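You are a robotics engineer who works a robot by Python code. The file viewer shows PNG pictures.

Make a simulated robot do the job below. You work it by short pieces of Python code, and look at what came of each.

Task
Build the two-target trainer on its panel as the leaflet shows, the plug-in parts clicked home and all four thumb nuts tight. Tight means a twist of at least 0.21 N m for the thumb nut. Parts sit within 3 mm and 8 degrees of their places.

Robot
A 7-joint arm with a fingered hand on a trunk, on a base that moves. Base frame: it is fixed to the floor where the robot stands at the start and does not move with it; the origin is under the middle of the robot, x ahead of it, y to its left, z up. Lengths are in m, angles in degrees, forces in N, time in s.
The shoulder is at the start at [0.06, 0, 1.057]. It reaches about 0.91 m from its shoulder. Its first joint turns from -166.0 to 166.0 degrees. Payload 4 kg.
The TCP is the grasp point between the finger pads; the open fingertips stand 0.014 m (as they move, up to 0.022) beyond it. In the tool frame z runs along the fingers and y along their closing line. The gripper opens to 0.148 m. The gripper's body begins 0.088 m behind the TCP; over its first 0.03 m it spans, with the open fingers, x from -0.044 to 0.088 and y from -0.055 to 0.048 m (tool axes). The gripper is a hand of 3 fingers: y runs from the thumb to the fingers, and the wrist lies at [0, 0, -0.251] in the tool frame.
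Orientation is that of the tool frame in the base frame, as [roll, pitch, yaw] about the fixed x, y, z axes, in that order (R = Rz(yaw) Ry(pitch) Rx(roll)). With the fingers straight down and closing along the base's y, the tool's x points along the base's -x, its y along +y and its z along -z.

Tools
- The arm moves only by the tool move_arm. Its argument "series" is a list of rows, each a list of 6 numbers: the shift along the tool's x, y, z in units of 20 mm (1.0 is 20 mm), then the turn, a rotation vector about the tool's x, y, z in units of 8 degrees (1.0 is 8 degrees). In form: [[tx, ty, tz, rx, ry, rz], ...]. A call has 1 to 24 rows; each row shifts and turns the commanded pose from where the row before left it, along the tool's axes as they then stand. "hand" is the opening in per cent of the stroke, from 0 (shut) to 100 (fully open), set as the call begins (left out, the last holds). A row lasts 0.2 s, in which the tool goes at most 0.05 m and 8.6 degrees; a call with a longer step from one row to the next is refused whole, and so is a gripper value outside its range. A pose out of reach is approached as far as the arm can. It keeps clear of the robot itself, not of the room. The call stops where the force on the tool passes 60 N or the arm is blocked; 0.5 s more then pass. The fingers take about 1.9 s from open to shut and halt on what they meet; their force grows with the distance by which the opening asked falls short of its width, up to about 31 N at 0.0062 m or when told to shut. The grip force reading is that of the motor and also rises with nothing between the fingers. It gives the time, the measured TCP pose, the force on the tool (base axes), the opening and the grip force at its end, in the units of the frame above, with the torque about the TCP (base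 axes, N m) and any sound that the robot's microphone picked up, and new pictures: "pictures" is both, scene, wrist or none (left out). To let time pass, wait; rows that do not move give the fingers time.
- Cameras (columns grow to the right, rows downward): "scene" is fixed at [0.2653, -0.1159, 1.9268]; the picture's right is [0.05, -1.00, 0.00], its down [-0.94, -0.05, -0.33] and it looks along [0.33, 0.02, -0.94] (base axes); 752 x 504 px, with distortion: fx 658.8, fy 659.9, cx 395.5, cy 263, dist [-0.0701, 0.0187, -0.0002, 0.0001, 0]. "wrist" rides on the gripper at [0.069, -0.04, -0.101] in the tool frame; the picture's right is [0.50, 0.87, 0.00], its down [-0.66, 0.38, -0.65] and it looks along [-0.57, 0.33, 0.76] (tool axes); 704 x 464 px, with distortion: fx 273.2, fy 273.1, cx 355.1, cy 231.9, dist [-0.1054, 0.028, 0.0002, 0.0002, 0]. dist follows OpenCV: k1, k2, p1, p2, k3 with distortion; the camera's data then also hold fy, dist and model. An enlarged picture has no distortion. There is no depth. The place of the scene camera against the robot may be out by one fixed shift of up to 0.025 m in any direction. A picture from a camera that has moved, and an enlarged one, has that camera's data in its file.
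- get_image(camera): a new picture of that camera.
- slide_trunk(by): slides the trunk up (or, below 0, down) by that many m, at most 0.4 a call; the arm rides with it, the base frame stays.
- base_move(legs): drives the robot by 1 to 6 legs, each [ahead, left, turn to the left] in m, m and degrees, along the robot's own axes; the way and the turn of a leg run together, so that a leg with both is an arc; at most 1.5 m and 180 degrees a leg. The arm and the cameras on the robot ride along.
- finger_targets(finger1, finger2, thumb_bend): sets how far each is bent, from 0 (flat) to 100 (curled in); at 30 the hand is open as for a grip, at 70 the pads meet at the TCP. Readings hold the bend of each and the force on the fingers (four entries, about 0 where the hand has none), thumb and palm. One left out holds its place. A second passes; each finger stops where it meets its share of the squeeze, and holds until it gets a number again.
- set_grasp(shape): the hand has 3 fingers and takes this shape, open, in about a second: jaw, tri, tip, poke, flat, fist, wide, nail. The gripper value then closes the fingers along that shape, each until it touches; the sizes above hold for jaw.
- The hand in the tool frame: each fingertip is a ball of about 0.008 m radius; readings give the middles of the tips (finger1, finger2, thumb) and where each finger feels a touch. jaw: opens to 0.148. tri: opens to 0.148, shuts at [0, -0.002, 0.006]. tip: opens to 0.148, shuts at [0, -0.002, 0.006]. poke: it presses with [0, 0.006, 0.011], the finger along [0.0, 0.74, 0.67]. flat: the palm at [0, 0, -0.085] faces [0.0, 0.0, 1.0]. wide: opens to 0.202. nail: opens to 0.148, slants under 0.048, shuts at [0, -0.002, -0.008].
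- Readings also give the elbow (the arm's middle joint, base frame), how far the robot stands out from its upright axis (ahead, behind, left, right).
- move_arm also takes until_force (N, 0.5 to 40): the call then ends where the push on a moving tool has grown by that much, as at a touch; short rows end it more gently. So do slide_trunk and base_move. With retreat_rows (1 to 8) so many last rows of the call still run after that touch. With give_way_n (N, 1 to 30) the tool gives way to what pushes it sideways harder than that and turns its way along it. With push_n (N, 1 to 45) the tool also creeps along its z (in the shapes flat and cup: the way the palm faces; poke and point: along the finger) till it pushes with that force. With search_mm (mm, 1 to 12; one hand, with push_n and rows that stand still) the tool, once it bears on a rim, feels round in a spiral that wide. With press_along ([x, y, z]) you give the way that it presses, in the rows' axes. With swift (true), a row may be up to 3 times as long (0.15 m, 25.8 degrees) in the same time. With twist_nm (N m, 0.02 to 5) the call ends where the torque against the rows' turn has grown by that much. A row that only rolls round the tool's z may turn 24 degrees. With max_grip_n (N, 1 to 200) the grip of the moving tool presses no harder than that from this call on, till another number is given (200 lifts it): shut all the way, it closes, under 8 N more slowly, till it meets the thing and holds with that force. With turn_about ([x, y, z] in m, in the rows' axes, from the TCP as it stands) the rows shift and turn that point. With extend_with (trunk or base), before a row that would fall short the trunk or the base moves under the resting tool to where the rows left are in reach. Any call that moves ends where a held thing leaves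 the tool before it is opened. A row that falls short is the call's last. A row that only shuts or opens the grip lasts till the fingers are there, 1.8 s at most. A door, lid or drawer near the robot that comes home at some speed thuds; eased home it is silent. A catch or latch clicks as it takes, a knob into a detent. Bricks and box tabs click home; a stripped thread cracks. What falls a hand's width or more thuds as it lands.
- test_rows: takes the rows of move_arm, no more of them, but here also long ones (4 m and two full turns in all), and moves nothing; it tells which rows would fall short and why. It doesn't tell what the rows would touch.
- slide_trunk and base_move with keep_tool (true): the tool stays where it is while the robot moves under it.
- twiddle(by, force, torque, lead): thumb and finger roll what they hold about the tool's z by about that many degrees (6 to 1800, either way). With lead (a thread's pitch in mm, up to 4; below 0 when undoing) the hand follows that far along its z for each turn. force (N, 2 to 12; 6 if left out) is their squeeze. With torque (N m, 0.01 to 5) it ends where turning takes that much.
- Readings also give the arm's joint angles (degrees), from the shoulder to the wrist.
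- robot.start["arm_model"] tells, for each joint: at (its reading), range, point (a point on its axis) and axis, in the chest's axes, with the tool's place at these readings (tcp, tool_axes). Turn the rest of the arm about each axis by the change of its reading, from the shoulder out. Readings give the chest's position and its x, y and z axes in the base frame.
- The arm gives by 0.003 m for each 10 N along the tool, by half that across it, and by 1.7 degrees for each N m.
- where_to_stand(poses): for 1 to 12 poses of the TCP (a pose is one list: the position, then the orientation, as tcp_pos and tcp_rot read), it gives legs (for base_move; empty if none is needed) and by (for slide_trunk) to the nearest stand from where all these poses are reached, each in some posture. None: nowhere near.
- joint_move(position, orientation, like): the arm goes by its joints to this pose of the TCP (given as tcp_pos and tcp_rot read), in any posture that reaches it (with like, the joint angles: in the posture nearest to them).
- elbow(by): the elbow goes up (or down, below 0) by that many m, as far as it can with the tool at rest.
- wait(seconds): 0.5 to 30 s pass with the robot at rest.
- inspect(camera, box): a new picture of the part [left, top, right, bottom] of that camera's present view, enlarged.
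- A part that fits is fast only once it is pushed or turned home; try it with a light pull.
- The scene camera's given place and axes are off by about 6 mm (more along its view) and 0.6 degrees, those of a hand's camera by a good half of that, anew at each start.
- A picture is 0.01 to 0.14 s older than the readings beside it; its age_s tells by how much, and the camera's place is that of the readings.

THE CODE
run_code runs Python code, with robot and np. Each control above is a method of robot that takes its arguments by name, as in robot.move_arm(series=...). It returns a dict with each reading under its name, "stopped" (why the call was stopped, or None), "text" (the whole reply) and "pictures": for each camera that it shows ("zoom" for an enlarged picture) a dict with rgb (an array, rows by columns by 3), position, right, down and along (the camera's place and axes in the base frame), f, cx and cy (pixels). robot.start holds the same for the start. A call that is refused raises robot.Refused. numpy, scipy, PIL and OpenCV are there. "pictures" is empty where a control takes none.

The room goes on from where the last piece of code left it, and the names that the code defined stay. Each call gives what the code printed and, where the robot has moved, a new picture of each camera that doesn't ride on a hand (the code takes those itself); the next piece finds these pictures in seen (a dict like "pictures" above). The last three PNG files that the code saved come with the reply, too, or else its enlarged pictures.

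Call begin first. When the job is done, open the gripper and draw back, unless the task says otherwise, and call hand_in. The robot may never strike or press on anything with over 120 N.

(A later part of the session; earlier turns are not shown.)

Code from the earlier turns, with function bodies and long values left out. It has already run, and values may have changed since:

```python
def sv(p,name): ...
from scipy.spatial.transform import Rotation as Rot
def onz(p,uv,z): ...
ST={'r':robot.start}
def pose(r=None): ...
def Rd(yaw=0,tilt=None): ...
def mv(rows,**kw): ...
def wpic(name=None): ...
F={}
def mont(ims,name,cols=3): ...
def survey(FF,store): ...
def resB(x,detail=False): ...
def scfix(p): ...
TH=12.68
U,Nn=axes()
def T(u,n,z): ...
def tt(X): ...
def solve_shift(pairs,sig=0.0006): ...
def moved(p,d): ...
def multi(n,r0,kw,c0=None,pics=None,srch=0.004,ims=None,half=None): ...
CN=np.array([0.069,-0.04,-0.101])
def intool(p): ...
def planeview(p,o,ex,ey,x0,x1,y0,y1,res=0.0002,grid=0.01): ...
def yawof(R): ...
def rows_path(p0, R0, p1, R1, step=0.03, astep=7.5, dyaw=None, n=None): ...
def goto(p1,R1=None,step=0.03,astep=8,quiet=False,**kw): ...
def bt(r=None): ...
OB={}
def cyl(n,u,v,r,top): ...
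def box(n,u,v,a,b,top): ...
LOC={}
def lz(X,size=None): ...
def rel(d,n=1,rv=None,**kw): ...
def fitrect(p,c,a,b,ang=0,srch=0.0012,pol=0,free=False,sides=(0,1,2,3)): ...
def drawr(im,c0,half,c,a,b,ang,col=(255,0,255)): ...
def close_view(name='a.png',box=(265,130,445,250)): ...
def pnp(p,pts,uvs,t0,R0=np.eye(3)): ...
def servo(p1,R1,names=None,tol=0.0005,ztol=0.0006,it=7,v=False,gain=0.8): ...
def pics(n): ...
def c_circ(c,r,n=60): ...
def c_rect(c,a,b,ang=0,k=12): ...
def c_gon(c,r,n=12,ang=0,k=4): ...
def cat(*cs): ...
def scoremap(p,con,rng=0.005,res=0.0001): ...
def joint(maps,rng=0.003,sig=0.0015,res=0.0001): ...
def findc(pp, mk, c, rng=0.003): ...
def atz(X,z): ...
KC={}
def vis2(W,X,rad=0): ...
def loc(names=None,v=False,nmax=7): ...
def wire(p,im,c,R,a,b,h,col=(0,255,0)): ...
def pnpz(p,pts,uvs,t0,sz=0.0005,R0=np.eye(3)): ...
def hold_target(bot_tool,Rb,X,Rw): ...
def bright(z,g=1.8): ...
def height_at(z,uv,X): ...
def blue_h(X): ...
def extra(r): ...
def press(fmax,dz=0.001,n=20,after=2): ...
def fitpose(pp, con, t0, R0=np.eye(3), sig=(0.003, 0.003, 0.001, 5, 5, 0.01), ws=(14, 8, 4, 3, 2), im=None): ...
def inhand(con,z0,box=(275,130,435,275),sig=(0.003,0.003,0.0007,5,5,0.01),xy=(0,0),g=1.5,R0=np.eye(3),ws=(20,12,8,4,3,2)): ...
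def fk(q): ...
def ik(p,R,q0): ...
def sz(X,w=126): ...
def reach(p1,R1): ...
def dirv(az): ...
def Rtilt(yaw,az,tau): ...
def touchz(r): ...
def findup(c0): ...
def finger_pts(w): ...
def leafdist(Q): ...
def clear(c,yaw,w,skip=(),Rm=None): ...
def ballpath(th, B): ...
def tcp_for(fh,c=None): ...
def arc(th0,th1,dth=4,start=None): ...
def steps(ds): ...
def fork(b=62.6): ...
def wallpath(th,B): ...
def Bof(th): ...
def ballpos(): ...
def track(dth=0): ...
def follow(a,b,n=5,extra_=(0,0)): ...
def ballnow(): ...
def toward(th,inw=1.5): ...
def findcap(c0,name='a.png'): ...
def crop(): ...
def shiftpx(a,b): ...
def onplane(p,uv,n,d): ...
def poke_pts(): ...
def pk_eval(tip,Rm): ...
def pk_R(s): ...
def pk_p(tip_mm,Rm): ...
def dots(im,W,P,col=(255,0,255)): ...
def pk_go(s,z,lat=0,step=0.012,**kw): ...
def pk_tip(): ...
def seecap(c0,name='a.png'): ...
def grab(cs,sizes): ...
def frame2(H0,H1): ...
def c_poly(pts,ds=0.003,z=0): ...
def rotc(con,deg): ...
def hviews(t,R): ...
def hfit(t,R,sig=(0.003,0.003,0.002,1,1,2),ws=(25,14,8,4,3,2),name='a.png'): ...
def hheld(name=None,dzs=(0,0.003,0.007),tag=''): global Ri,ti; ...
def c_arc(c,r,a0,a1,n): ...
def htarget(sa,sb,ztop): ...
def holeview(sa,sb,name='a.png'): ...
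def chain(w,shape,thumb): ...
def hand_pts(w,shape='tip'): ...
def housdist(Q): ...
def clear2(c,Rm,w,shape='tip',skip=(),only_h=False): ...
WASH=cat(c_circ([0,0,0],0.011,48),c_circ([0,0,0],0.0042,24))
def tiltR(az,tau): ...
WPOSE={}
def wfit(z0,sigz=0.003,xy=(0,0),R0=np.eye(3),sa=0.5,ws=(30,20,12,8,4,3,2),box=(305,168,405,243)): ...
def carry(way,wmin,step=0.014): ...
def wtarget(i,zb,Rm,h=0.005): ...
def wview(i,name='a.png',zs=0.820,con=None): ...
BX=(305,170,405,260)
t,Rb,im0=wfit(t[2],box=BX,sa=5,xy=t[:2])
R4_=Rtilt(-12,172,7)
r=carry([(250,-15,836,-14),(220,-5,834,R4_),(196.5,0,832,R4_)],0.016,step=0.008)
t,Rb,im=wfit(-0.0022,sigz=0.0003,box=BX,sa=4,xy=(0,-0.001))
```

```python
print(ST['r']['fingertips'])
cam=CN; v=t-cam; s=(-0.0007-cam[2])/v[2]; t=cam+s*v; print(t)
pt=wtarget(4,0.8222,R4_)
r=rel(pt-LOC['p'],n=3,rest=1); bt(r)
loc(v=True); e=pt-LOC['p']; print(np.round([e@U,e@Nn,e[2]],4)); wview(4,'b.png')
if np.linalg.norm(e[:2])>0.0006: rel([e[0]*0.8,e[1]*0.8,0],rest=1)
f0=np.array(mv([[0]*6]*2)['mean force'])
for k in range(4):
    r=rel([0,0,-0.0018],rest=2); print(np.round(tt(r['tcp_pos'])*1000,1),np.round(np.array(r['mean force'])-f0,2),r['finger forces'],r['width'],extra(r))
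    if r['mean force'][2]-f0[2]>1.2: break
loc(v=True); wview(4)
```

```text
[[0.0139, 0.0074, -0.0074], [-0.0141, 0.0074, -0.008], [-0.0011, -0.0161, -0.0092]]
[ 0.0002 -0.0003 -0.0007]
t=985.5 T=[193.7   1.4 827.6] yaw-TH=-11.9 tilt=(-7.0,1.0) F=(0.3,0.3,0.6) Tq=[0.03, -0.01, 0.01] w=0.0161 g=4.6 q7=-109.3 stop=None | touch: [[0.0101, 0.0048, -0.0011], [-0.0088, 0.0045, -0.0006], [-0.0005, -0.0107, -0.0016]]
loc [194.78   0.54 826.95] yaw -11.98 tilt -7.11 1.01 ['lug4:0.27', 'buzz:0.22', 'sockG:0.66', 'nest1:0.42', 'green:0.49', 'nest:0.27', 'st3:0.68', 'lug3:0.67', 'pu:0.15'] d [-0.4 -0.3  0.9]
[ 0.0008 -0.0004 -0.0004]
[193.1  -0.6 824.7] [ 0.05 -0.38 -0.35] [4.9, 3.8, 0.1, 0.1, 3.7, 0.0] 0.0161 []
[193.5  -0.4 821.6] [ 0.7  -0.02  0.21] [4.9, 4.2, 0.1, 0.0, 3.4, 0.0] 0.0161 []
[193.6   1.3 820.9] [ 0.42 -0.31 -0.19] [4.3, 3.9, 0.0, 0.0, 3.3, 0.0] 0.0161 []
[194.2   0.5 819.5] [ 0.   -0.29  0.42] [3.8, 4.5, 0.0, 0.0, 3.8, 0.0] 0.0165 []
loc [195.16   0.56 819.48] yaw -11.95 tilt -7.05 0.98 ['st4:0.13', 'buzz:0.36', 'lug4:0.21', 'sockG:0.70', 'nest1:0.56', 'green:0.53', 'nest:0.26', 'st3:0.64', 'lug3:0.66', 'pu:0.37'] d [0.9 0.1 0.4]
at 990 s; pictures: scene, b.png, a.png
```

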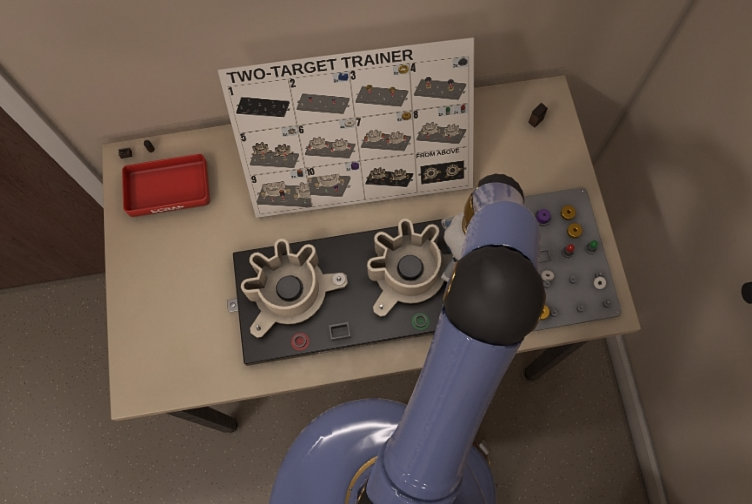

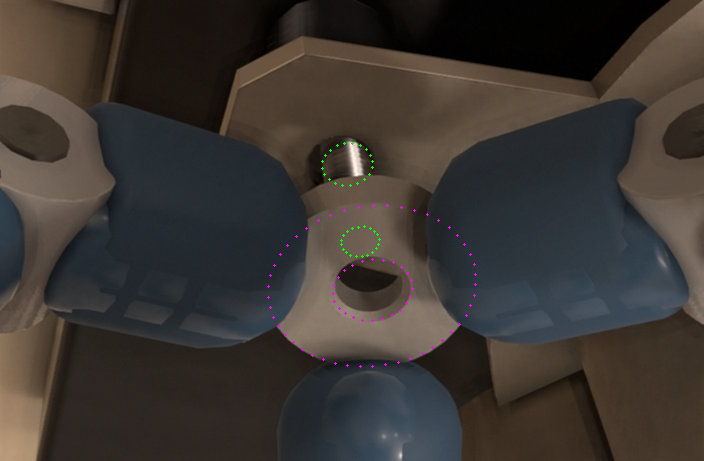

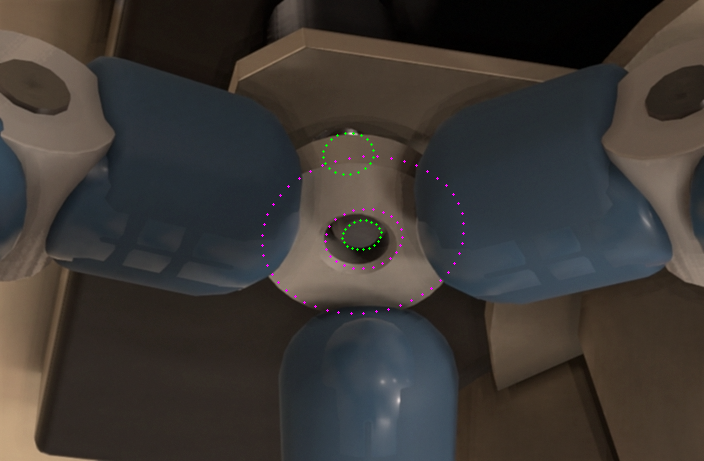

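```python
r=rel([0,0,-0.003],n=2,rest=2); print(np.round(np.array(r['mean force'])-f0,2))
r=mv([[0]*6]*4,hand=17.5); bt(r); print(r['finger forces'])
r=rel([0,0,0.045],n=5,rest=1); bt(r)
def wcheck(i,name='a.png'):
    loc(v=True); z=lz(atz(F[f's{i}top'],0.81),0.05); im=bright(z,1.1)
    tw,Rw_,q=fitpose(z,c_circ([0,0,0],0.011,48),atz(F[f's{i}top'],0.8103),sig=(0.001,0.001,0.003,4,4,0.01),im=im); print('washer',tt(tw)*1000,Rot.from_matrix(Rw_).as_rotvec(degrees=True),q); sv(im,name); return tw
wcheck(4)
for k,cz in [('w2',0),('w4',0)]:
    tw,Rw_=WPOSE[k]; c=tt(tw-Rw_[:,2]*0.0025)*1000; n_=Rw_[:,2]; az=np.degrees(np.arctan2(n_@Nn,n_@U))
    print(k,c,az)
    for tau in (0,12,23):
        o=[]
        for y in range(-120,0,10):
            Rm=Rtilt(y,az+180,tau); zt=np.array([Rm[:,2]@U,Rm[:,2]@Nn,Rm[2,2]])
            P=hand_pts(30); low=((P[:,:3]@Rm.T)[:,2]+ (c-6*zt)[2]-P[:,3]-1.2).min()
            o.append((y,round(low-763.8,1),clear2(c-6*zt,Rm,30,skip=(k,'tray','table'))))
        print(' ',tau,o)
```

```text
[-0.3   0.13 -0.39]
t=992.0 T=[194.3  -1.8 816.9] yaw-TH=-11.9 tilt=(-7.0,1.0) F=(-0.9,0.3,-0.6) Tq=[0.0, 0.0, 0.02] w=0.0256 g=0.0 q7=-109.5 stop=None | mean force: [0.12, -0.08, 0.08]
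[0.0, 0.1, 0.0, 0.1, 0.0, 0.0]
t=993.7 T=[193.7  -1.2 861.3] yaw-TH=-11.9 tilt=(-7.0,1.1) F=(0.1,-0.5,-0.6) Tq=[0.04, 0.03, 0.0] w=0.0256 g=0.0 q7=-108.9 stop=None
loc [194.48  -0.58 861.13] yaw -11.97 tilt -6.99 0.95 ['st4:0.32', 'lug4:0.67', 'buzz:0.36', 'sockG:0.66', 'green:0.54', 'nest1:0.63', 'st3:0.53', 'lug3:0.63', 'nest:0.56', 'pu:0.55'] d [ 0.2  0.2 -0.5]
washer [195.2412  -0.2241 810.7614] [-0.1979 -0.0571  0.    ] 1.0
w2 [357.8608 -45.1476 770.2581] 76.54049277131898
  0 [(-120, np.float64(-3.7), (-7.3, 'ped01')), (-110, np.float64(-3.7), (-8.2, 'ped01')), (-100, np.float64(-3.7), (-7.6, 'ped01')), (-90, np.float64(-3.7), (-5.9, 'ped01')), (-80, np.float64(-3.7), (-3.6, 'ped01')), (-70, np.float64(-3.7), (-0.9, 'ped01')), (-60, np.float64(-3.7), (-1.6, 'nest2')), (-50, np.float64(-3.7), (-2.9, 'nest2')), (-40, np.float64(-3.7), (-3.7, 'nest2')), (-30, np.float64(-3.7), (-4.0, 'nest2')), (-20, np.float64(-3.7), (-3.7, 'nest2')), (-10, np.float64(-3.7), (-5.4, 'ped01'))]
  12 [(-120, np.float64(-7.2), (-6.3, 'ped01')), (-110, np.float64(-6.6), (-6.3, 'ped01')), (-100, np.float64(-6.4), (-6.2, 'ped01')), (-90, np.float64(-7.0), (-5.4, 'ped01')), (-80, np.float64(-7.6), (-4.3, 'ledR')), (-70, np.float64(-8.0), (-2.5, 'nest2')), (-60, np.float64(-8.3), (-6.4, 'nest2')), (-50, np.float64(-8.5), (-7.5, 'nest2')), (-40, np.float64(-8.5), (-8.3, 'nest2')), (-30, np.float64(-8.4), (-8.1, 'nest2')), (-20, np.float64(-8.1), (-7.8, 'nest2')), (-10, np.float64(-7.7), (-7.0, 'nest2'))]
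  23 [(-120, np.float64(-10.2), (-8.5, 'nest2')), (-110, np.float64(-9.1), (-5.5, 'peg01')), (-100, np.float64(-8.7), (-6.0, 'ledR')), (-90, np.float64(-9.9), (-9.8, 'ledR')), (-80, np.float64(-10.9), (-7.5, 'ledR')), (-70, np.float64(-11.7), (-3.0, 'nest2')), (-60, np.float64(-12.3), (-8.3, 'nest2')), (-50, np.float64(-12.6), (-8.9, 'nest2')), (-40, np.float64(-12.7), (-8.9, 'nest2')), (-30, np.float64(-12.4), (-8.9, 'nest2')), (-20, np.float64(-11.9), (-8.9, 'nest2')), (-10, np.float64(-11.2), (-8.8, 'nest2'))]
w4 [449.6377 -75.056  770.6363] -101.17491826721823
  0 [(-120, np.float64(-3.4), (-0.1, 'ped03')), (-110, np.float64(-3.4), (2.6, 'ped03')), (-100, np.float64(-3.4), (1.1, 'ped13')), (-90, np.float64(-3.4), (-0.9, 'peg13')), (-80, np.float64(-3.4), (-1.0, 'ped03')), (-70, np.float64(-3.4), (-3.6, 'ped03')), (-60, np.float64(-3.4), (-5.8, 'ped03')), (-50, np.float64(-3.4), (-7.4, 'ped03')), (-40, np.float64(-3.4), (-7.9, 'ped03')), (-30, np.float64(-3.4), (-6.9, 'ped03')), (-20, np.float64(-3.4), (-5.1, 'ped03')), (-10, np.float64(-3.4), (-2.7, 'ped03'))]
  12 [(-120, np.float64(-7.9), (0.0, 'ped03')), (-110, np.float64(-8.1), (1.9, 'ped13')), (-100, np.float64(-8.1), (-2.4, 'ped13')), (-90, np.float64(-8.0), (-6.0, 'peg13')), (-80, np.float64(-7.8), (-6.5, 'peg13')), (-70, np.float64(-7.4), (-3.3, 'ped03')), (-60, np.float64(-7.0), (-5.1, 'ped03')), (-50, np.float64(-6.4), (-5.8, 'ped03')), (-40, np.float64(-5.8), (-5.9, 'ped03')), (-30, np.float64(-6.5), (-5.7, 'ped03')), (-20, np.float64(-7.1), (-4.5, 'ped03')), (-10, np.float64(-7.5), (-2.5, 'ped03'))]
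  23 [(-120, np.float64(-11.8), (1.0, 'ped03')), (-110, np.float64(-12.2), (0.2, 'ped13')), (-100, np.float64(-12.3), (-5.5, 'ped13')), (-90, np.float64(-12.1), (-8.9, 'ped13')), (-80, np.float64(-11.7), (-9.0, 'peg13')), (-70, np.float64(-11.0), (-6.0, 'ped13')), (-60, np.float64(-10.1), (-2.5, 'peg03')), (-50, np.float64(-9.0), (-4.6, 'peg03')), (-40, np.float64(-8.0), (-5.2, 'peg03')), (-30, np.float64(-9.2), (-3.9, 'peg03')), (-20, np.float64(-10.3), (-1.7, 'ped03')), (-10, np.float64(-11.2), (-0.7, 'ped03'))]
at 994 s; pictures: scene, a.png
```

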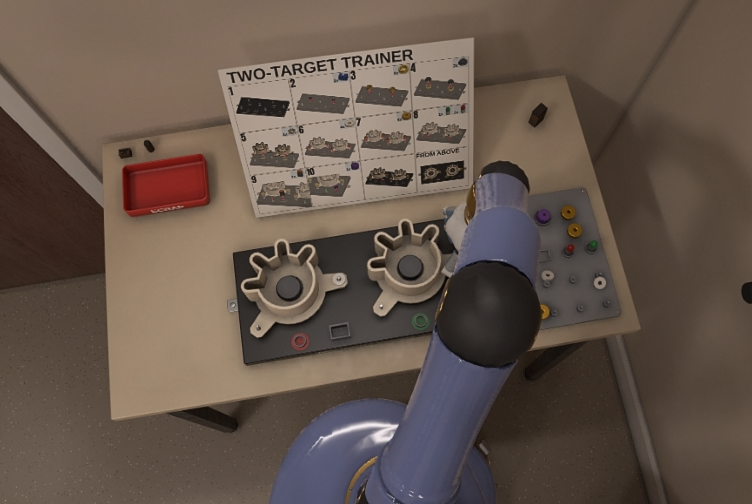

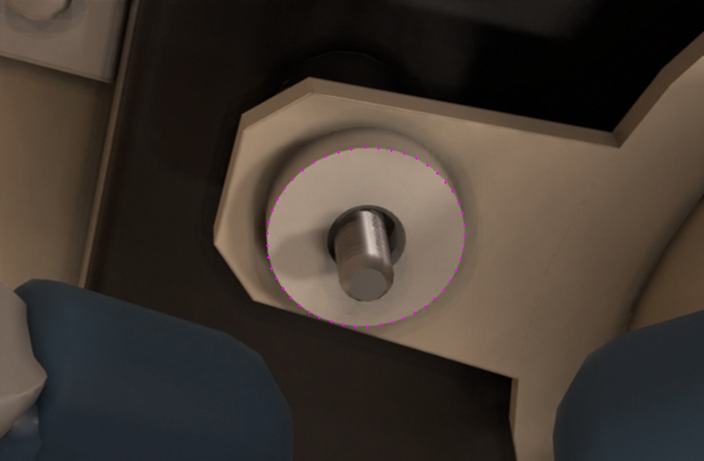

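```python
def tipsclear(c,y,w,cw):
    return min(np.linalg.norm(c+(w/2+8)*np.array([np.cos(np.radians(y+k)),np.sin(np.radians(y+k))])-cw) for k in (0,120,240))-8.5-11.5
near=lambda cw:[k for k,o in OB.items() if np.hypot(o[1]-cw[0],o[2]-cw[1])>110]
for k,cw in [('w2',np.array([357.9,-45.1])),('w4',np.array([449.6,-75.1]))]:
    best=[]; sk=tuple(near(cw))+(k,'tray','table')
    for dx in range(-12,13,3):
        for dy in range(-12,13,3):
            c=cw+[dx,dy]
            ped=OB['ped01' if k=='w2' else 'ped03']
            if np.hypot(c[0]-ped[1],c[1]-ped[2])<19 or np.hypot(dx,dy)>12.5: continue
            for y in range(-120,0,6):
                for w in (28,32,36,40,46):
                    if tipsclear(c,y,w,cw)>1.5: break
                else: continue
                a=clear2(np.r_[c,765],Rd(TH+y),w,'nail',skip=sk)
                if a[0]<-1.5: continue
                b=clear2(np.r_[c,765],Rd(TH+y),19,'nail',skip=sk)
                best.append((min(a[0],b[0]),dx,dy,y,w,a,b))
    print(k); [print('  ',b) for b in sorted(best,reverse=True)[:8]]
```

```text
w2
   (0.3, 9, 3, -60, 46, (0.6, 'ledR'), (0.3, 'ledR'))
   (0.0, 12, 0, -96, 46, (0.9, 'nest2'), (0.0, 'ped01'))
   (-0.5, 12, 3, -96, 40, (-0.5, 'nest2'), (-0.3, 'ped01'))
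   (-0.9, 9, 6, -60, 46, (1.2, 'nest2'), (-0.9, 'nest2'))
   (-1.1, 9, 0, -60, 46, (-1.1, 'ledR'), (-0.7, 'ledR'))
   (-1.3, 9, 3, -54, 46, (-1.3, 'nest2'), (-1.1, 'nest2'))
   (-1.4, 6, 6, -66, 36, (-1.4, 'nest2'), (-0.9, 'ledR'))
   (-1.6, -9, 6, -120, 46, (1.3, 'nest2'), (-1.6, 'ped01'))
w4
   (5.2, -6, -6, -114, 40, (5.7, 'ped02'), (5.2, 'ped03'))
   (4.6, -6, -9, -120, 36, (5.8, 'ped12'), (4.6, 'ped03'))
   (4.2, -6, -9, -114, 40, (4.2, 'ped02'), (5.0, 'ped02'))
   (3.4, -3, -12, -120, 46, (6.2, 'ped03'), (3.4, 'ped03'))
   (3.4, -6, -6, -120, 40, (4.7, 'ped12'), (3.4, 'ped03'))
   (3.0, -9, -6, -114, 46, (3.0, 'ped02'), (3.9, 'ped02'))
   (2.8, -3, -9, -114, 36, (2.8, 'ped13'), (2.9, 'ped13'))
   (2.7, -6, -3, -114, 40, (7.2, 'ped02'), (2.7, 'ped03'))
at 994 s; pictures: none, as the robot has not moved
```

```python
print([(y,clear2(np.array([402.8,-60,775.5]),Rd(TH+y),26,'nail',skip=('w4','tray','table','peg02','ped02'))) for y in range(-150,-80,10)])
Rg=Rd(TH-114)
goto(T(0.28,-0.04,0.865),Rd(TH-30),quiet=True); mv([[0]*6]*2,hand=27)
goto(T(0.4436,-0.0811,0.84),Rg,quiet=True); goto(T(0.4436,-0.0811,0.795),Rg)
tw,Rw_=WPOSE['w4']; KC['w4']=(WASH[0]@Rw_.T+tw,WASH[1]@Rw_.T); tw,Rw_=WPOSE['w2']; KC['w2']=(WASH[0]@Rw_.T+tw,WASH[1]@Rw_.T)
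servo(T(0.4436,-0.0811,0.795),Rg,it=1,v=True)
rel(T(0.4436,-0.0811,0.769)-LOC['p'],n=5,rest=1,until_force=2); loc(v=True)
def touchdown(n=8,f=1.5):
    for k in range(n):
        r=rel([0,0,-0.001],rest=2); print(np.round(tt(r['tcp_pos'])*1000,1),r['mean force'],r['finger forces'])
        if r['mean force'][2]>f: break
    return r
r=touchdown(); close_view('a.png',(275,150,435,270)); wpic('w.png')
```

```text
[(-150, (-6.2, 'ledR')), (-140, (-0.4, 'ledR')), (-130, (3.8, 'peg03')), (-120, (1.9, 'peg03')), (-110, (3.8, 'peg03')), (-100, (4.4, 'w2')), (-90, (2.3, 'w2'))]
t=999.6 T=[444.4 -80.5 794.8] yaw-TH=-113.7 tilt=(-0.0,0.2) F=(0.1,-0.6,0.4) Tq=[0.06, -0.01, -0.04] w=0.0377 g=0.1 q7=-46.5 stop=None
loc [445.98 -80.93 794.22] yaw -113.83 tilt 0.04 0.31 ['w4:0.16', 'nest:0.42', 'scrBR:0.38'] d [ 0.7 -0.1 -0.4]
loc [443.61 -78.73 795.88] yaw -114.24 tilt 0.08 -0.11 ['w2:0.27', 'w4:0.17', 'nest:0.35', 'scrBR:0.32'] d [ 2.1 -1.7  1. ]
servo 0 [-0.01 -2.37 -0.88] ang 0.27 ['w2:0.27', 'w4:0.17', 'nest:0.35', 'scrBR:0.32']
loc [444.69 -83.4  767.26] yaw -114.33 tilt -0.05 -0.13 ['w4:0.14', 'nest:0.42', 'scrBR:0.37'] d [-0.   0.2 -0.8]
[443.3 -82.  768. ] [0.11, -0.2, 0.08] [0.0, 0.0, 0.0, 0.0, 0.1, 0.1]
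[443.  -83.8 767.3] [0.29, 0.01, -0.19] [0.0, 0.0, 0.0, 0.0, 0.0, 0.0]
[444.2 -83.  765.4] [-0.69, -0.11, 1.22] [0.4, 0.6, 0.0, 0.0, 0.1, 0.0]
[443.9 -83.  764.9] [-0.71, -0.78, 4.7] [1.6, 2.3, 0.0, 0.0, 1.0, 0.1]
at 1005 s; pictures: scene, a.png, w.png
```

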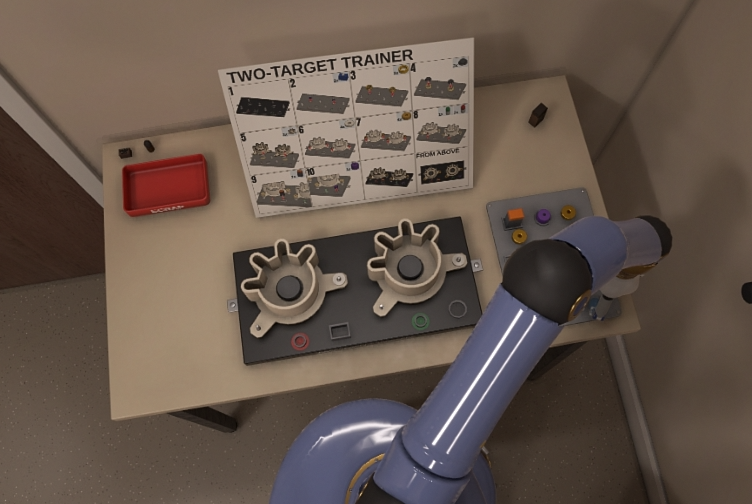

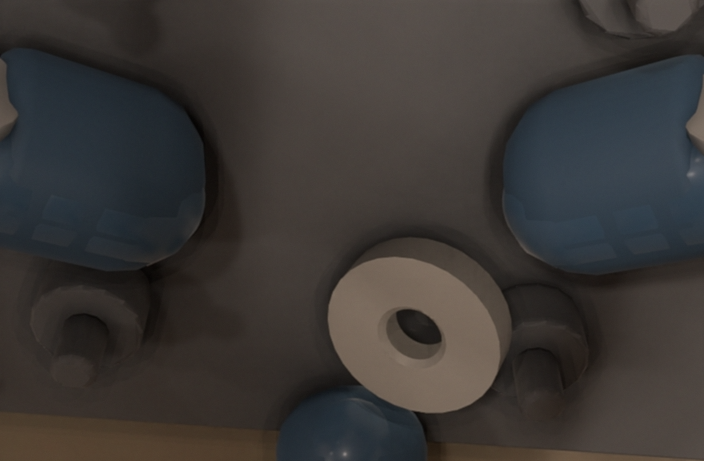

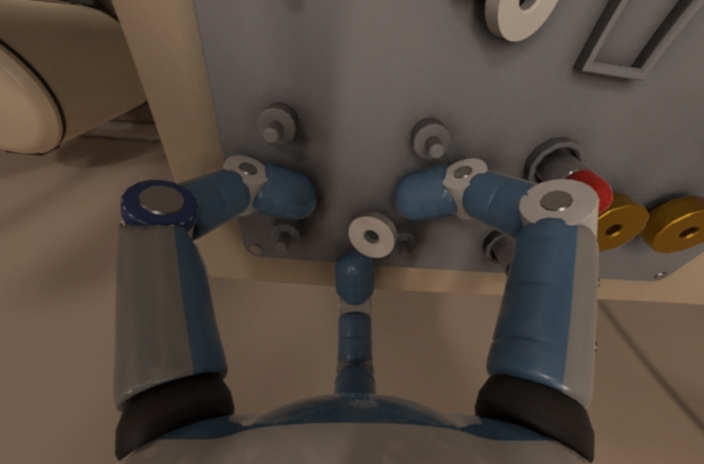

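```python
KC.pop('w4')
r=rel([0,0,0.0008],rest=2); print(r['mean force'])
r=mv([[0]*6]*3,hand=21,max_grip_n=3); bt(r); z0=close_view(None,(275,150,435,270))
r=mv([[0]*6]*3,hand=16.5); bt(r); z1_=close_view(None,(275,150,435,270)); mont([z0['rgb'],z1_['rgb']],'a.png')
```

```text
[-0.05, -0.93, 3.61]
t=1006.4 T=[442.6 -83.1 764.3] yaw-TH=-114.3 tilt=(-0.1,-0.1) F=(0.9,-0.1,1.1) Tq=[0.02, 0.05, 0.03] w=0.0343 g=2.9 q7=-46.4 stop=None | mean force: [0.12, -0.27, 1.74] | touch: [-, -, [0.0003, -0.024, -0.0011]]
t=1007.5 T=[442.7 -83.1 764.3] yaw-TH=-114.3 tilt=(-0.1,-0.1) F=(0.4,-0.6,1.3) Tq=[0.0, 0.04, -0.03] w=0.0294 g=2.8 q7=-46.4 stop=None | mean force: [-0.05, 0.03, 0.56] | touch: [[0.012, 0.0099, -0.0079], [-0.0128, 0.0088, -0.0074], -]
at 1008 s; pictures: scene, a.png
```

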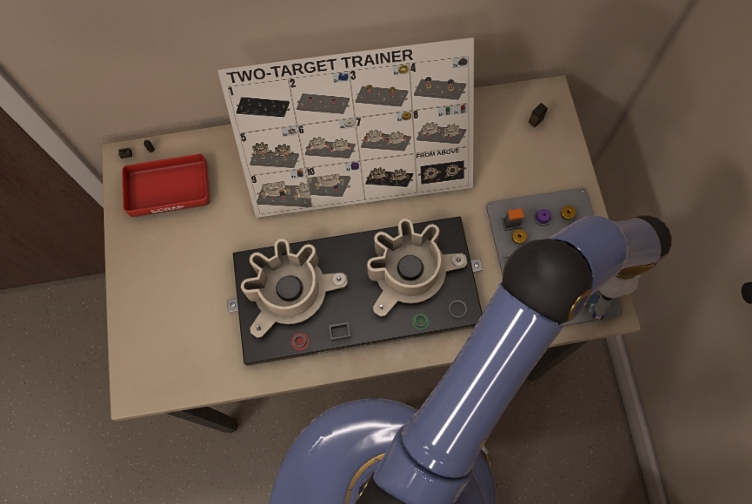

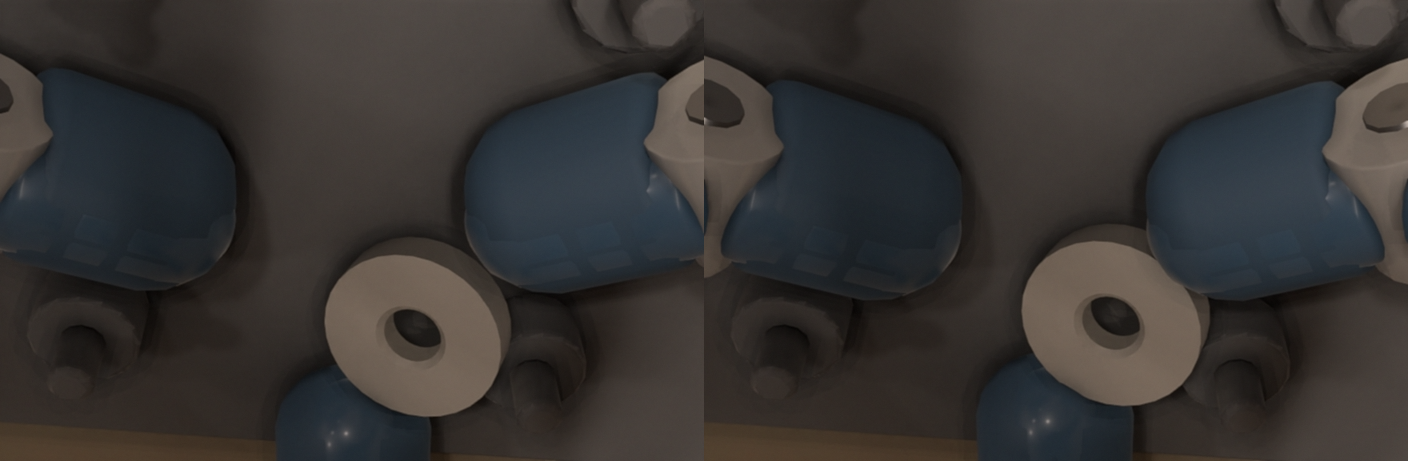

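```python
r=rel(dirv(-97)*0.005+[0,0,0.0007],n=3,rest=2); bt(r); z0=close_view(None,(275,150,435,270))
r=mv([[0]*6]*3,hand=25); bt(r); z1_=close_view(None,(275,150,435,270)); mont([z0['rgb'],z1_['rgb']],'a.png')
```

```text
t=1008.8 T=[442.7 -83.4 764.7] yaw-TH=-114.3 tilt=(-0.1,-0.1) F=(-0.1,0.2,0.4) Tq=[0.01, -0.04, 0.0] w=0.0259 g=3.1 q7=-46.4 stop=stopped in row 2: the held thing left the tool; the commanded pose is now the measured one | touch: [[0.0116, 0.0088, -0.0084], [-0.0127, 0.0076, -0.0063], -] | stopped in row 2: the held thing left the tool; the commanded pose is now the measured one
t=1010.4 T=[443.  -81.8 766.6] yaw-TH=-114.3 tilt=(-0.0,-0.0) F=(0.8,-0.4,3.6) Tq=[-0.01, -0.07, 0.01] w=0.0397 g=0.0 q7=-46.5 stop=None | mean force: [-0.1, 0.02, 2.54] | touch: [[0.0209, 0.0126, 0.0004], [-0.0206, 0.0122, 0.0], -]
at 1010 s; pictures: scene, a.png
```

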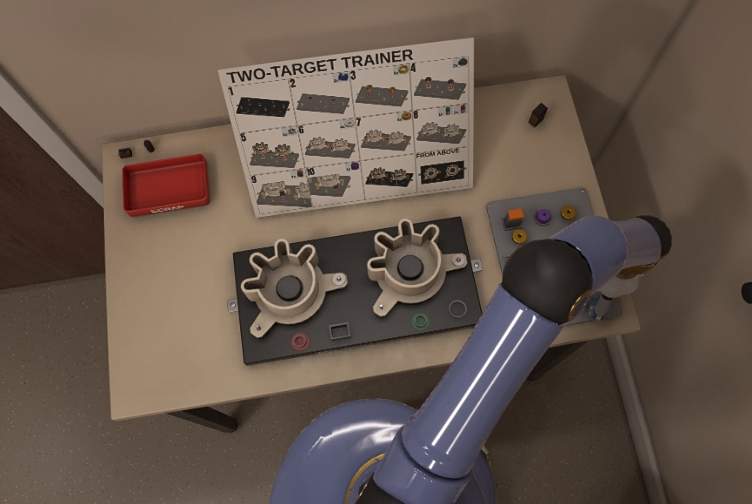

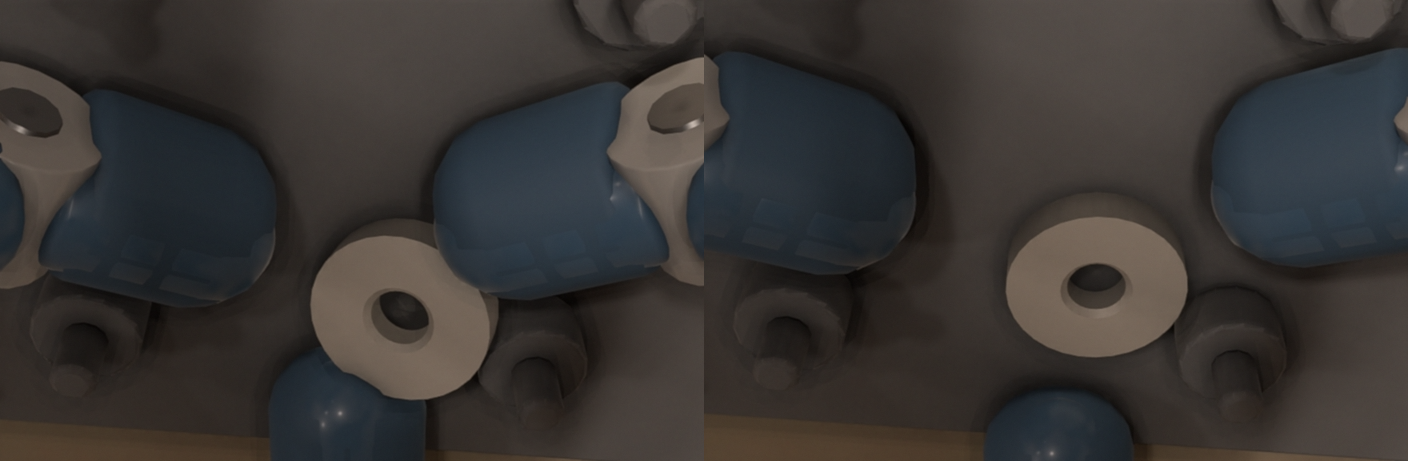

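```python
r=rel([0,0,0.002],rest=1)
loc(v=True); t,Rb,im=wfit(-0.002,box=(295,160,425,260),xy=(0,0.004),ws=(45,30,20,12,8,4,3,2)); sv(im,'a.png')
cw=tt(LOC['p']+LOC['R']@t)*1000; print(cw); cw=cw[:2]; best=[]; sk=tuple(near(cw))+('w4','tray','table')
for dx in np.arange(-4,4.1,1):
    for dy in np.arange(-4,4.1,1):
        c=cw+[dx,dy]
        for y in range(-123,-100,3):
            a=clear2(np.r_[c,765],Rd(TH+y),32,'nail',skip=sk); b=clear2(np.r_[c,765],Rd(TH+y),18,'nail',skip=sk)
            best.append((round(min(a[0],b[0],2)-0.4*np.hypot(dx,dy),2),dx,dy,y,a,b))
[print('  ',b) for b in sorted(best,reverse=True)[:4]]
```

```text
loc [443.84 -82.14 769.17] yaw -114.31 tilt -0.03 -0.18 ['w2:0.25', 'nest:0.41'] d [ 1.7 -0.9  2.8]
inhand [ 0.75  4.77 -3.23] [-0.   0.2 -0. ] 0.81
[445.1227 -77.4724 772.3929]
   (np.float64(2.0), np.float64(0.0), np.float64(0.0), -114, (6.4, 'ped03'), (2.6, 'ped03'))
   (np.float64(1.9), np.float64(0.0), np.float64(0.0), -111, (5.3, 'ped13'), (1.9, 'ped03'))
   (np.float64(1.8), np.float64(0.0), np.float64(0.0), -117, (5.4, 'ped03'), (1.8, 'ped03'))
   (np.float64(1.6), np.float64(1.0), np.float64(0.0), -111, (4.4, 'ped13'), (2.4, 'ped03'))
at 1011 s; pictures: scene, a.png
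```

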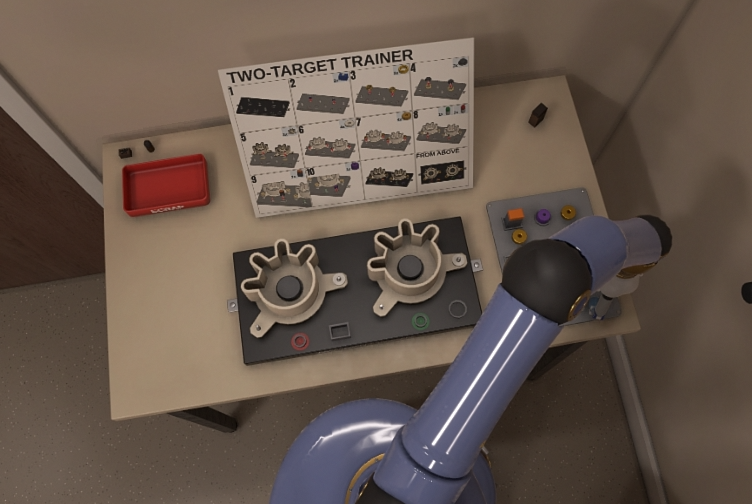

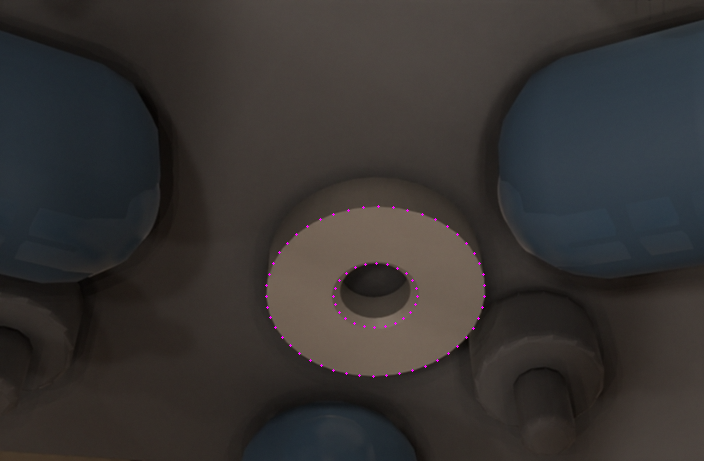

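```python
for j,n in enumerate((-0.05995,-0.11495)):
    for k in range(4): KC[f'pd{j}{k}']=c_circ(T(0.303+0.05*k,n,0.7719),0.0069,36)
p,R=pose(); r=rel(R@np.array([t[0],t[1],-0.0005]),n=2,rest=1); mv([[0]*6]*2,hand=22)
t,Rb,im=wfit(-0.003,box=BX)
if np.hypot(t[0],t[1])>0.0008: rel(R@np.array([t[0],t[1],0]),rest=1)
r=touchdown(f=1.2)
r=mv([[0]*6]*3,hand=0,max_grip_n=4,push_n=2); bt(r); print(r['finger forces'],r['fingertips'])
t,Rb,im0=wfit(-0.0045,sigz=0.0005,box=BX,sa=5)
r=rel([0,0,0.02],n=4,rest=1); bt(r); print(r['finger forces'])
t,Rb,im=wfit(-0.003,sigz=0.0007,box=BX,sa=5); mont([im0,im],'a.png'); loc(v=True)
```

```text
inhand [ 0.13 -0.99 -2.82] [-0.1  0.2  0. ] 0.74
[442.8 -79.9 767. ] [0.37, 0.03, 0.19] [0.2, 0.1, 0.0, 0.1, 0.0, 0.0]
[442.8 -79.9 767. ] [-0.01, -0.07, -0.06] [0.1, 0.1, 0.0, 0.1, 0.1, 0.1]
[443.  -79.9 766.7] [-0.23, 0.08, 2.89] [0.4, 1.2, 0.0, 0.0, 0.8, 0.1]
t=1017.1 T=[441.8 -78.9 764.9] yaw-TH=-114.3 tilt=(-0.1,-0.1) F=(0.5,0.2,1.7) Tq=[-0.01, 0.0, 0.04] w=0.0191 g=3.7 q7=-45.9 stop=None | mean force: [0.21, -0.12, 1.9] | touch: [[0.0098, 0.0048, -0.0062], [-0.0093, 0.0056, -0.0057], [0.0002, -0.0116, -0.0056]]
[2.9, 3.1, 0.0, 0.0, 2.8, 0.1] [[0.0136, 0.0083, -0.0095], [-0.0145, 0.0086, -0.0091], [0.0, -0.0173, -0.0082]]
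inhand [ 0.68 -0.89 -4.7 ] [-0.1  0.2  0. ] 0.46
t=1018.2 T=[442.4 -80.  784.1] yaw-TH=-114.3 tilt=(-0.0,-0.0) F=(-0.3,-0.5,0.8) Tq=[0.0, -0.01, 0.01] w=0.0181 g=4.3 q7=-45.5 stop=None | touch: [[0.0101, 0.0057, -0.0022], [-0.0085, 0.0045, -0.0025], [-0.0002, -0.0118, -0.0017]]
[2.1, 2.1, 0.1, 0.0, 2.0, 0.1]
inhand [ 1.2  -1.29 -2.79] [ 1.2 -0.4 -0. ] 0.47
loc [444.55 -80.26 784.26] yaw -114.25 tilt -0.02 -0.10 ['w2:0.13', 'pd12:0.16', 'pd02:0.28', 'nest:0.38', 'scrBR:0.38'] d [-0.3 -1.6  0.8]
at 1018 s; pictures: scene, a.png
```

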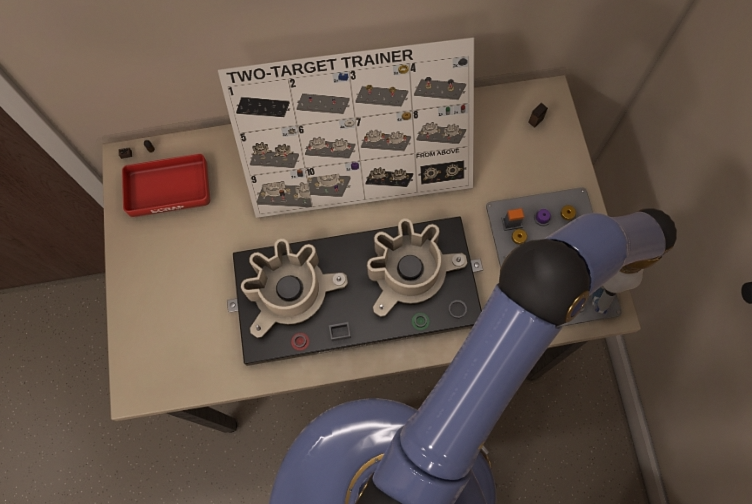

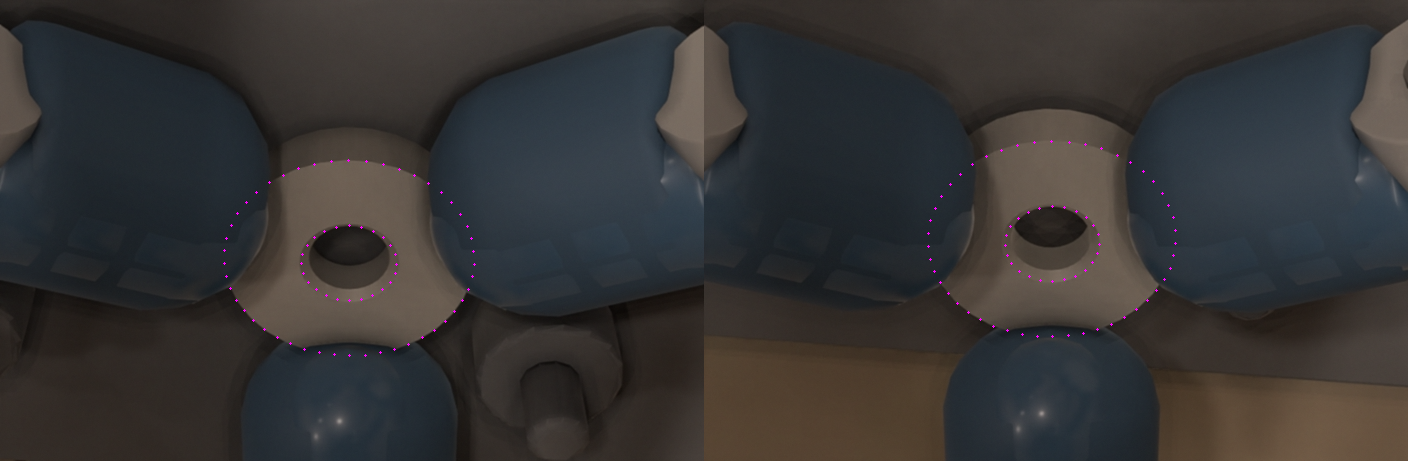

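```python
OB.pop('w4'); Rg=Rd(TH-106)
def centred(t,zc):
    v=t-CN; return CN+(zc-CN[2])/v[2]*v
r=carry([(425,-70,789,-110),(403,-60,788,-106)],0.015,step=0.008)
t,Rb,im=wfit(-0.002,sigz=0.0004,box=BX,sa=4); print(r['fingertips'],r.get('touch'))
PG=T(0.403,-0.05995,0.780)
def pegview(PG,name='a.png'):
    z=lz(atz(PG,0.777),0.05); im=bright(z,1.8).copy(); dots(im,z,c_circ(atz(PG,0.7719),0.007,30)[0],(0,255,0)); dots(im,z,c_circ(atz(PG,0.7638),0.007,30)[0],(0,255,255))
    dots(im,z,(WASH[0]@Rb.T+t)@LOC['R'].T+LOC['p']); sv(im,name)
loc(v=True); pegview(PG); wpic('w.png')
```

```text
t=1019.4 p=[0.6193, -0.4692, 0.7885] rot=[-179.9, 0.1, 82.0] F=[-0.1, -0.3, -0.2] T=[0.02, -0.03, -0.01] w=0.0051 g=0.0 stop=stopped in row 3: the held thing left the tool; the commanded pose is now the measured one
Traceback (most recent call last):
  File "code178", line 4, in <module>
    r=carry([(425,-70,789,-110),(403,-60,788,-106)],0.015,step=0.008)
  File "code161", line 4, in carry
    r=goto(T(w_[0]/1000,w_[1]/1000,w_[2]/1000),Rm,step=step,astep=4,quiet=True)
  File "code28", line 25, in goto
    raise RuntimeError('stopped')
RuntimeError: stopped
at 1019 s; pictures: scene
```

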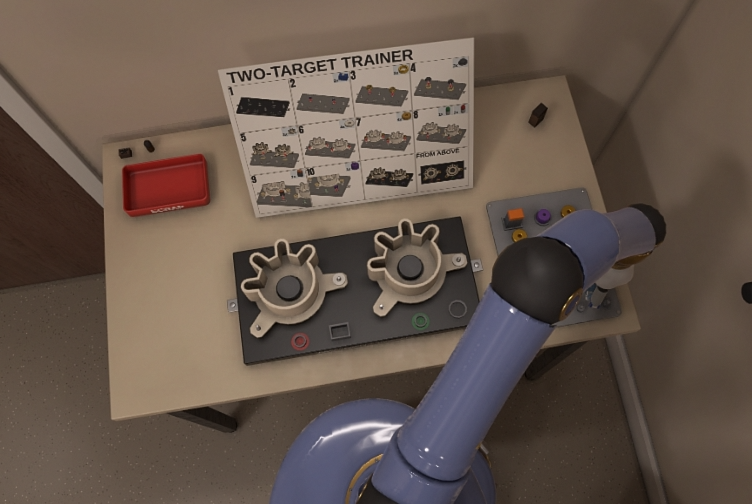

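```python
r=rel([0,0,0.03],n=3); r=mv([[0]*6]*3,hand=30); bt(r); wpic('w.png')
```

```text
t=1021.9 T=[426.7 -70.9 818.4] yaw-TH=-110.7 tilt=(0.1,-0.1) F=(0.4,0.2,-0.5) Tq=[0.0, -0.01, -0.04] w=0.0427 g=0.2 q7=-45.9 stop=None | mean force: [0.11, 0.03, 0.17]
at 1022 s; pictures: scene, w.png
```

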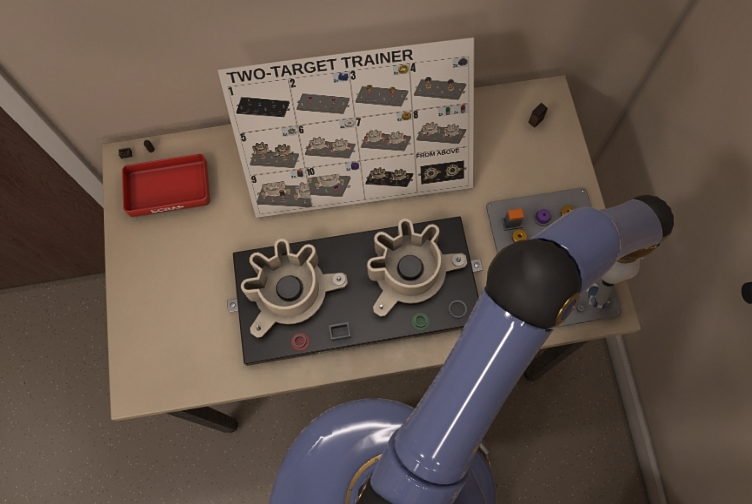

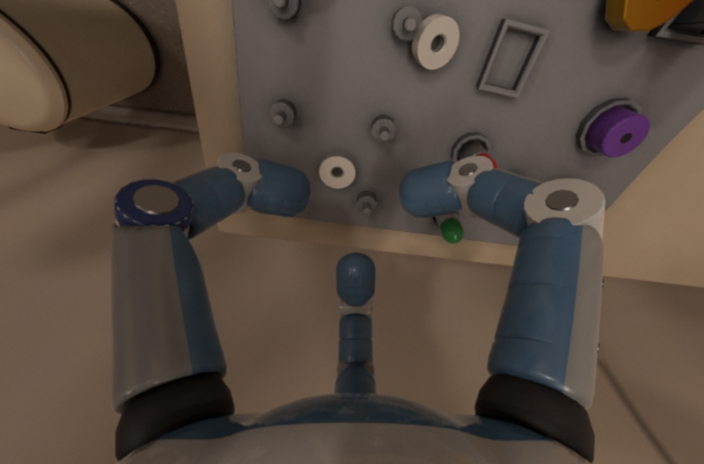

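```python
loc(v=True)
c0=onz(LOC['Wc'],(337,172),0.7688); z=lz(c0,0.04); im=bright(z,1.2)
tw,Rw_,q=fitpose(z,WASH,c0,sig=(0.003,0.003,0.0003,.3,.3,0.01),ws=(30,20,12,8,4,3,2),im=im); sv(im,'a.png'); cw=tt(tw)*1000; print(cw,q)
def gripsearch(cw,shape,z,w0,w1,skip,rng=3,top=4,yaws=range(-120,0,3)):
    best=[]; sk=tuple(near(cw))+tuple(skip)+('tray','table')
    for dx in np.arange(-rng,rng+.1,1.5):
        for dy in np.arange(-rng,rng+.1,1.5):
            c=cw[:2]+[dx,dy]
            for y in yaws:
                a=clear2(np.r_[c,z],Rd(TH+y),w0,shape,skip=sk)
                if a[0]<-3: continue
                b=clear2(np.r_[c,z],Rd(TH+y),w1,shape,skip=sk)
                best.append((round(float(min(a[0],b[0],3)-0.4*np.hypot(dx,dy)),2),float(dx),float(dy),y,a,b))
    best=sorted(best,reverse=True)
    for b in best[:top]: print('  ',b)
    return best
b=gripsearch(cw,'nail',765,31,16,())
```

```text
loc [428.44 -71.15 817.66] yaw -110.77 tilt 0.09 -0.08 ['pd01:0.36', 'pd11:0.21', 'w2:0.31', 'pd02:0.28', 'pd12:0.28', 'nest:0.69', 'pd03:0.30'] d [ 0.5 -0.3 -0.8]
[434.1061 -81.5808 769.1094] 0.7222222222222222
   (2.15, -1.5, 1.5, -33, (3.3, 'ped12'), (3.7, 'ped03'))
   (1.7, 0.0, 0.0, -33, (1.7, 'ped12'), (2.2, 'ped03'))
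   (1.66, -1.5, 3.0, -33, (4.1, 'ped03'), (3.7, 'ped03'))
   (1.6, 0.0, 1.5, -33, (2.3, 'ped03'), (2.2, 'ped03'))
at 1022 s; pictures: a.png
```

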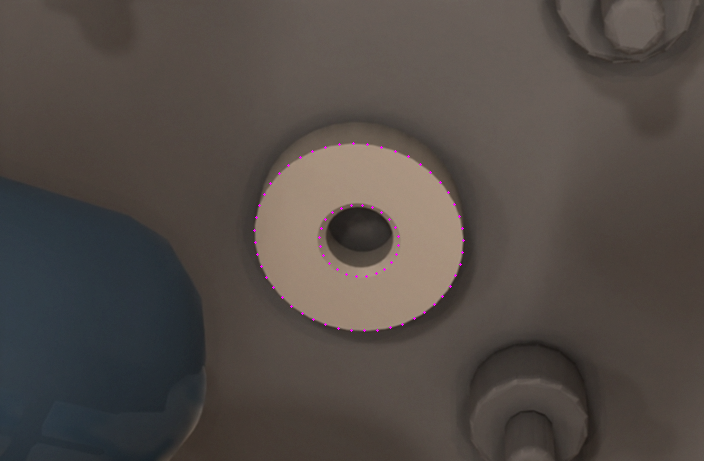

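```python
def nailpick(c,yaw,off=(0,0),grip=12,push=4,hand=21):
    global t,Rb
    Rg=Rd(TH+yaw); mv([[0]*6]*2,hand=hand)
    goto(T(c[0]/1000,c[1]/1000,0.805),Rg,quiet=True); goto(T(c[0]/1000,c[1]/1000,0.788),Rg,quiet=True,step=0.008)
    o=(off[0]*U+off[1]*Nn)/1000
    for zt in (0.008,-0.0005):
        p,R=pose(); t,Rb,im=wfit(p[2]-0.7688,box=(295,150,415,260),xy=(R.T@-o)[:2])
        r=rel(R@(t-np.array([0,0,zt]))+o,n=3,rest=1,rv=Rot.from_matrix(Rg@R.T).as_rotvec(),until_force=3)
    t,Rb,im=wfit(-0.0005,box=BX,xy=(R.T@-o)[:2]); e=pose()[1]@np.array([t[0],t[1],0])+o
    if np.linalg.norm(e)>0.0008: rel(e,rest=1)
    r=touchdown(f=2)
    r=mv([[0]*6]*4,hand=0,max_grip_n=grip,push_n=push); bt(r); print(r['finger forces'],r['fingertips'])
    t,Rb,im0=wfit(-0.0055,sigz=0.0008,box=BX,sa=5); return im0
im0=nailpick(cw+[-0.7,0.7,0],-33,off=(-0.7,0.7))
r=rel([0,0,0.005],n=2,rest=1); bt(r); print(r['finger forces'],r['fingertips'])
t,Rb,im=wfit(-0.004,sigz=0.0008,box=BX,sa=5); mont([im0,im],'a.png')
```

```text
inhand [ 2.49  0.67 16.09] [ 0.1  0.1 -0. ] 0.88
inhand [ 0.81 -1.63  9.24] [ 0.1  0.2 -0. ] 0.86
inhand [-0.61 -0.97  0.07] [ 0.   0.1 -0. ] 0.78
[432.8 -81.7 767.4] [0.33, 0.28, -0.26] [0.1, 0.0, 0.0, 0.1, 0.0, 0.0]
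[432.6 -82.  767.4] [-0.15, 0.11, 0.03] [0.1, 0.0, 0.0, 0.0, 0.0, 0.0]
[432.  -80.8 766. ] [0.29, -0.47, 0.28] [0.1, 0.1, 0.1, 0.0, 0.1, 0.0]
[432.  -80.7 765.7] [-0.47, 0.12, -0.4] [0.1, 0.0, 0.0, 0.0, 0.0, 0.0]
[433.1 -82.6 765.3] [-0.58, 0.37, 3.02] [1.2, 1.6, 0.0, 0.1, 0.1, 0.0]
t=1034.5 T=[432.7 -81.2 764.4] yaw-TH=-32.8 tilt=(0.2,-0.0) F=(-0.8,0.7,3.2) Tq=[0.01, 0.01, -0.02] w=0.0195 g=4.9 q7=-111.2 stop=None | mean force: [0.01, 0.45, 3.13] | touch: [[0.0102, 0.005, -0.0063], [-0.0085, 0.0059, -0.0056], [0.0001, -0.0111, -0.006]]
[4.2, 4.7, 0.1, 0.1, 3.7, 0.1] [[0.0143, 0.0082, -0.0088], [-0.0143, 0.0086, -0.009], [-0.0003, -0.0161, -0.0089]]
inhand [ 0.64 -0.31 -5.3 ] [0.3 0.2 0. ] 0.44
t=1035.6 T=[432.8 -80.9 767.9] yaw-TH=-32.8 tilt=(0.2,-0.1) F=(0.1,-0.1,-0.3) Tq=[-0.02, -0.03, 0.02] w=0.0175 g=9.6 q7=-111.2 stop=None | touch: [[0.01, 0.0059, -0.0026], [-0.0093, 0.005, -0.0019], [0.0002, -0.0112, -0.0022]]
[5.7, 5.2, 0.1, 0.1, 5.7, 0.1] [[0.0143, 0.0082, -0.0088], [-0.0143, 0.0086, -0.009], [-0.0003, -0.0161, -0.0089]]
inhand [ 1.72 -1.23 -4.15] [ 0.3 -0.8 -0. ] 0.46
at 1036 s; pictures: scene, a.png
```

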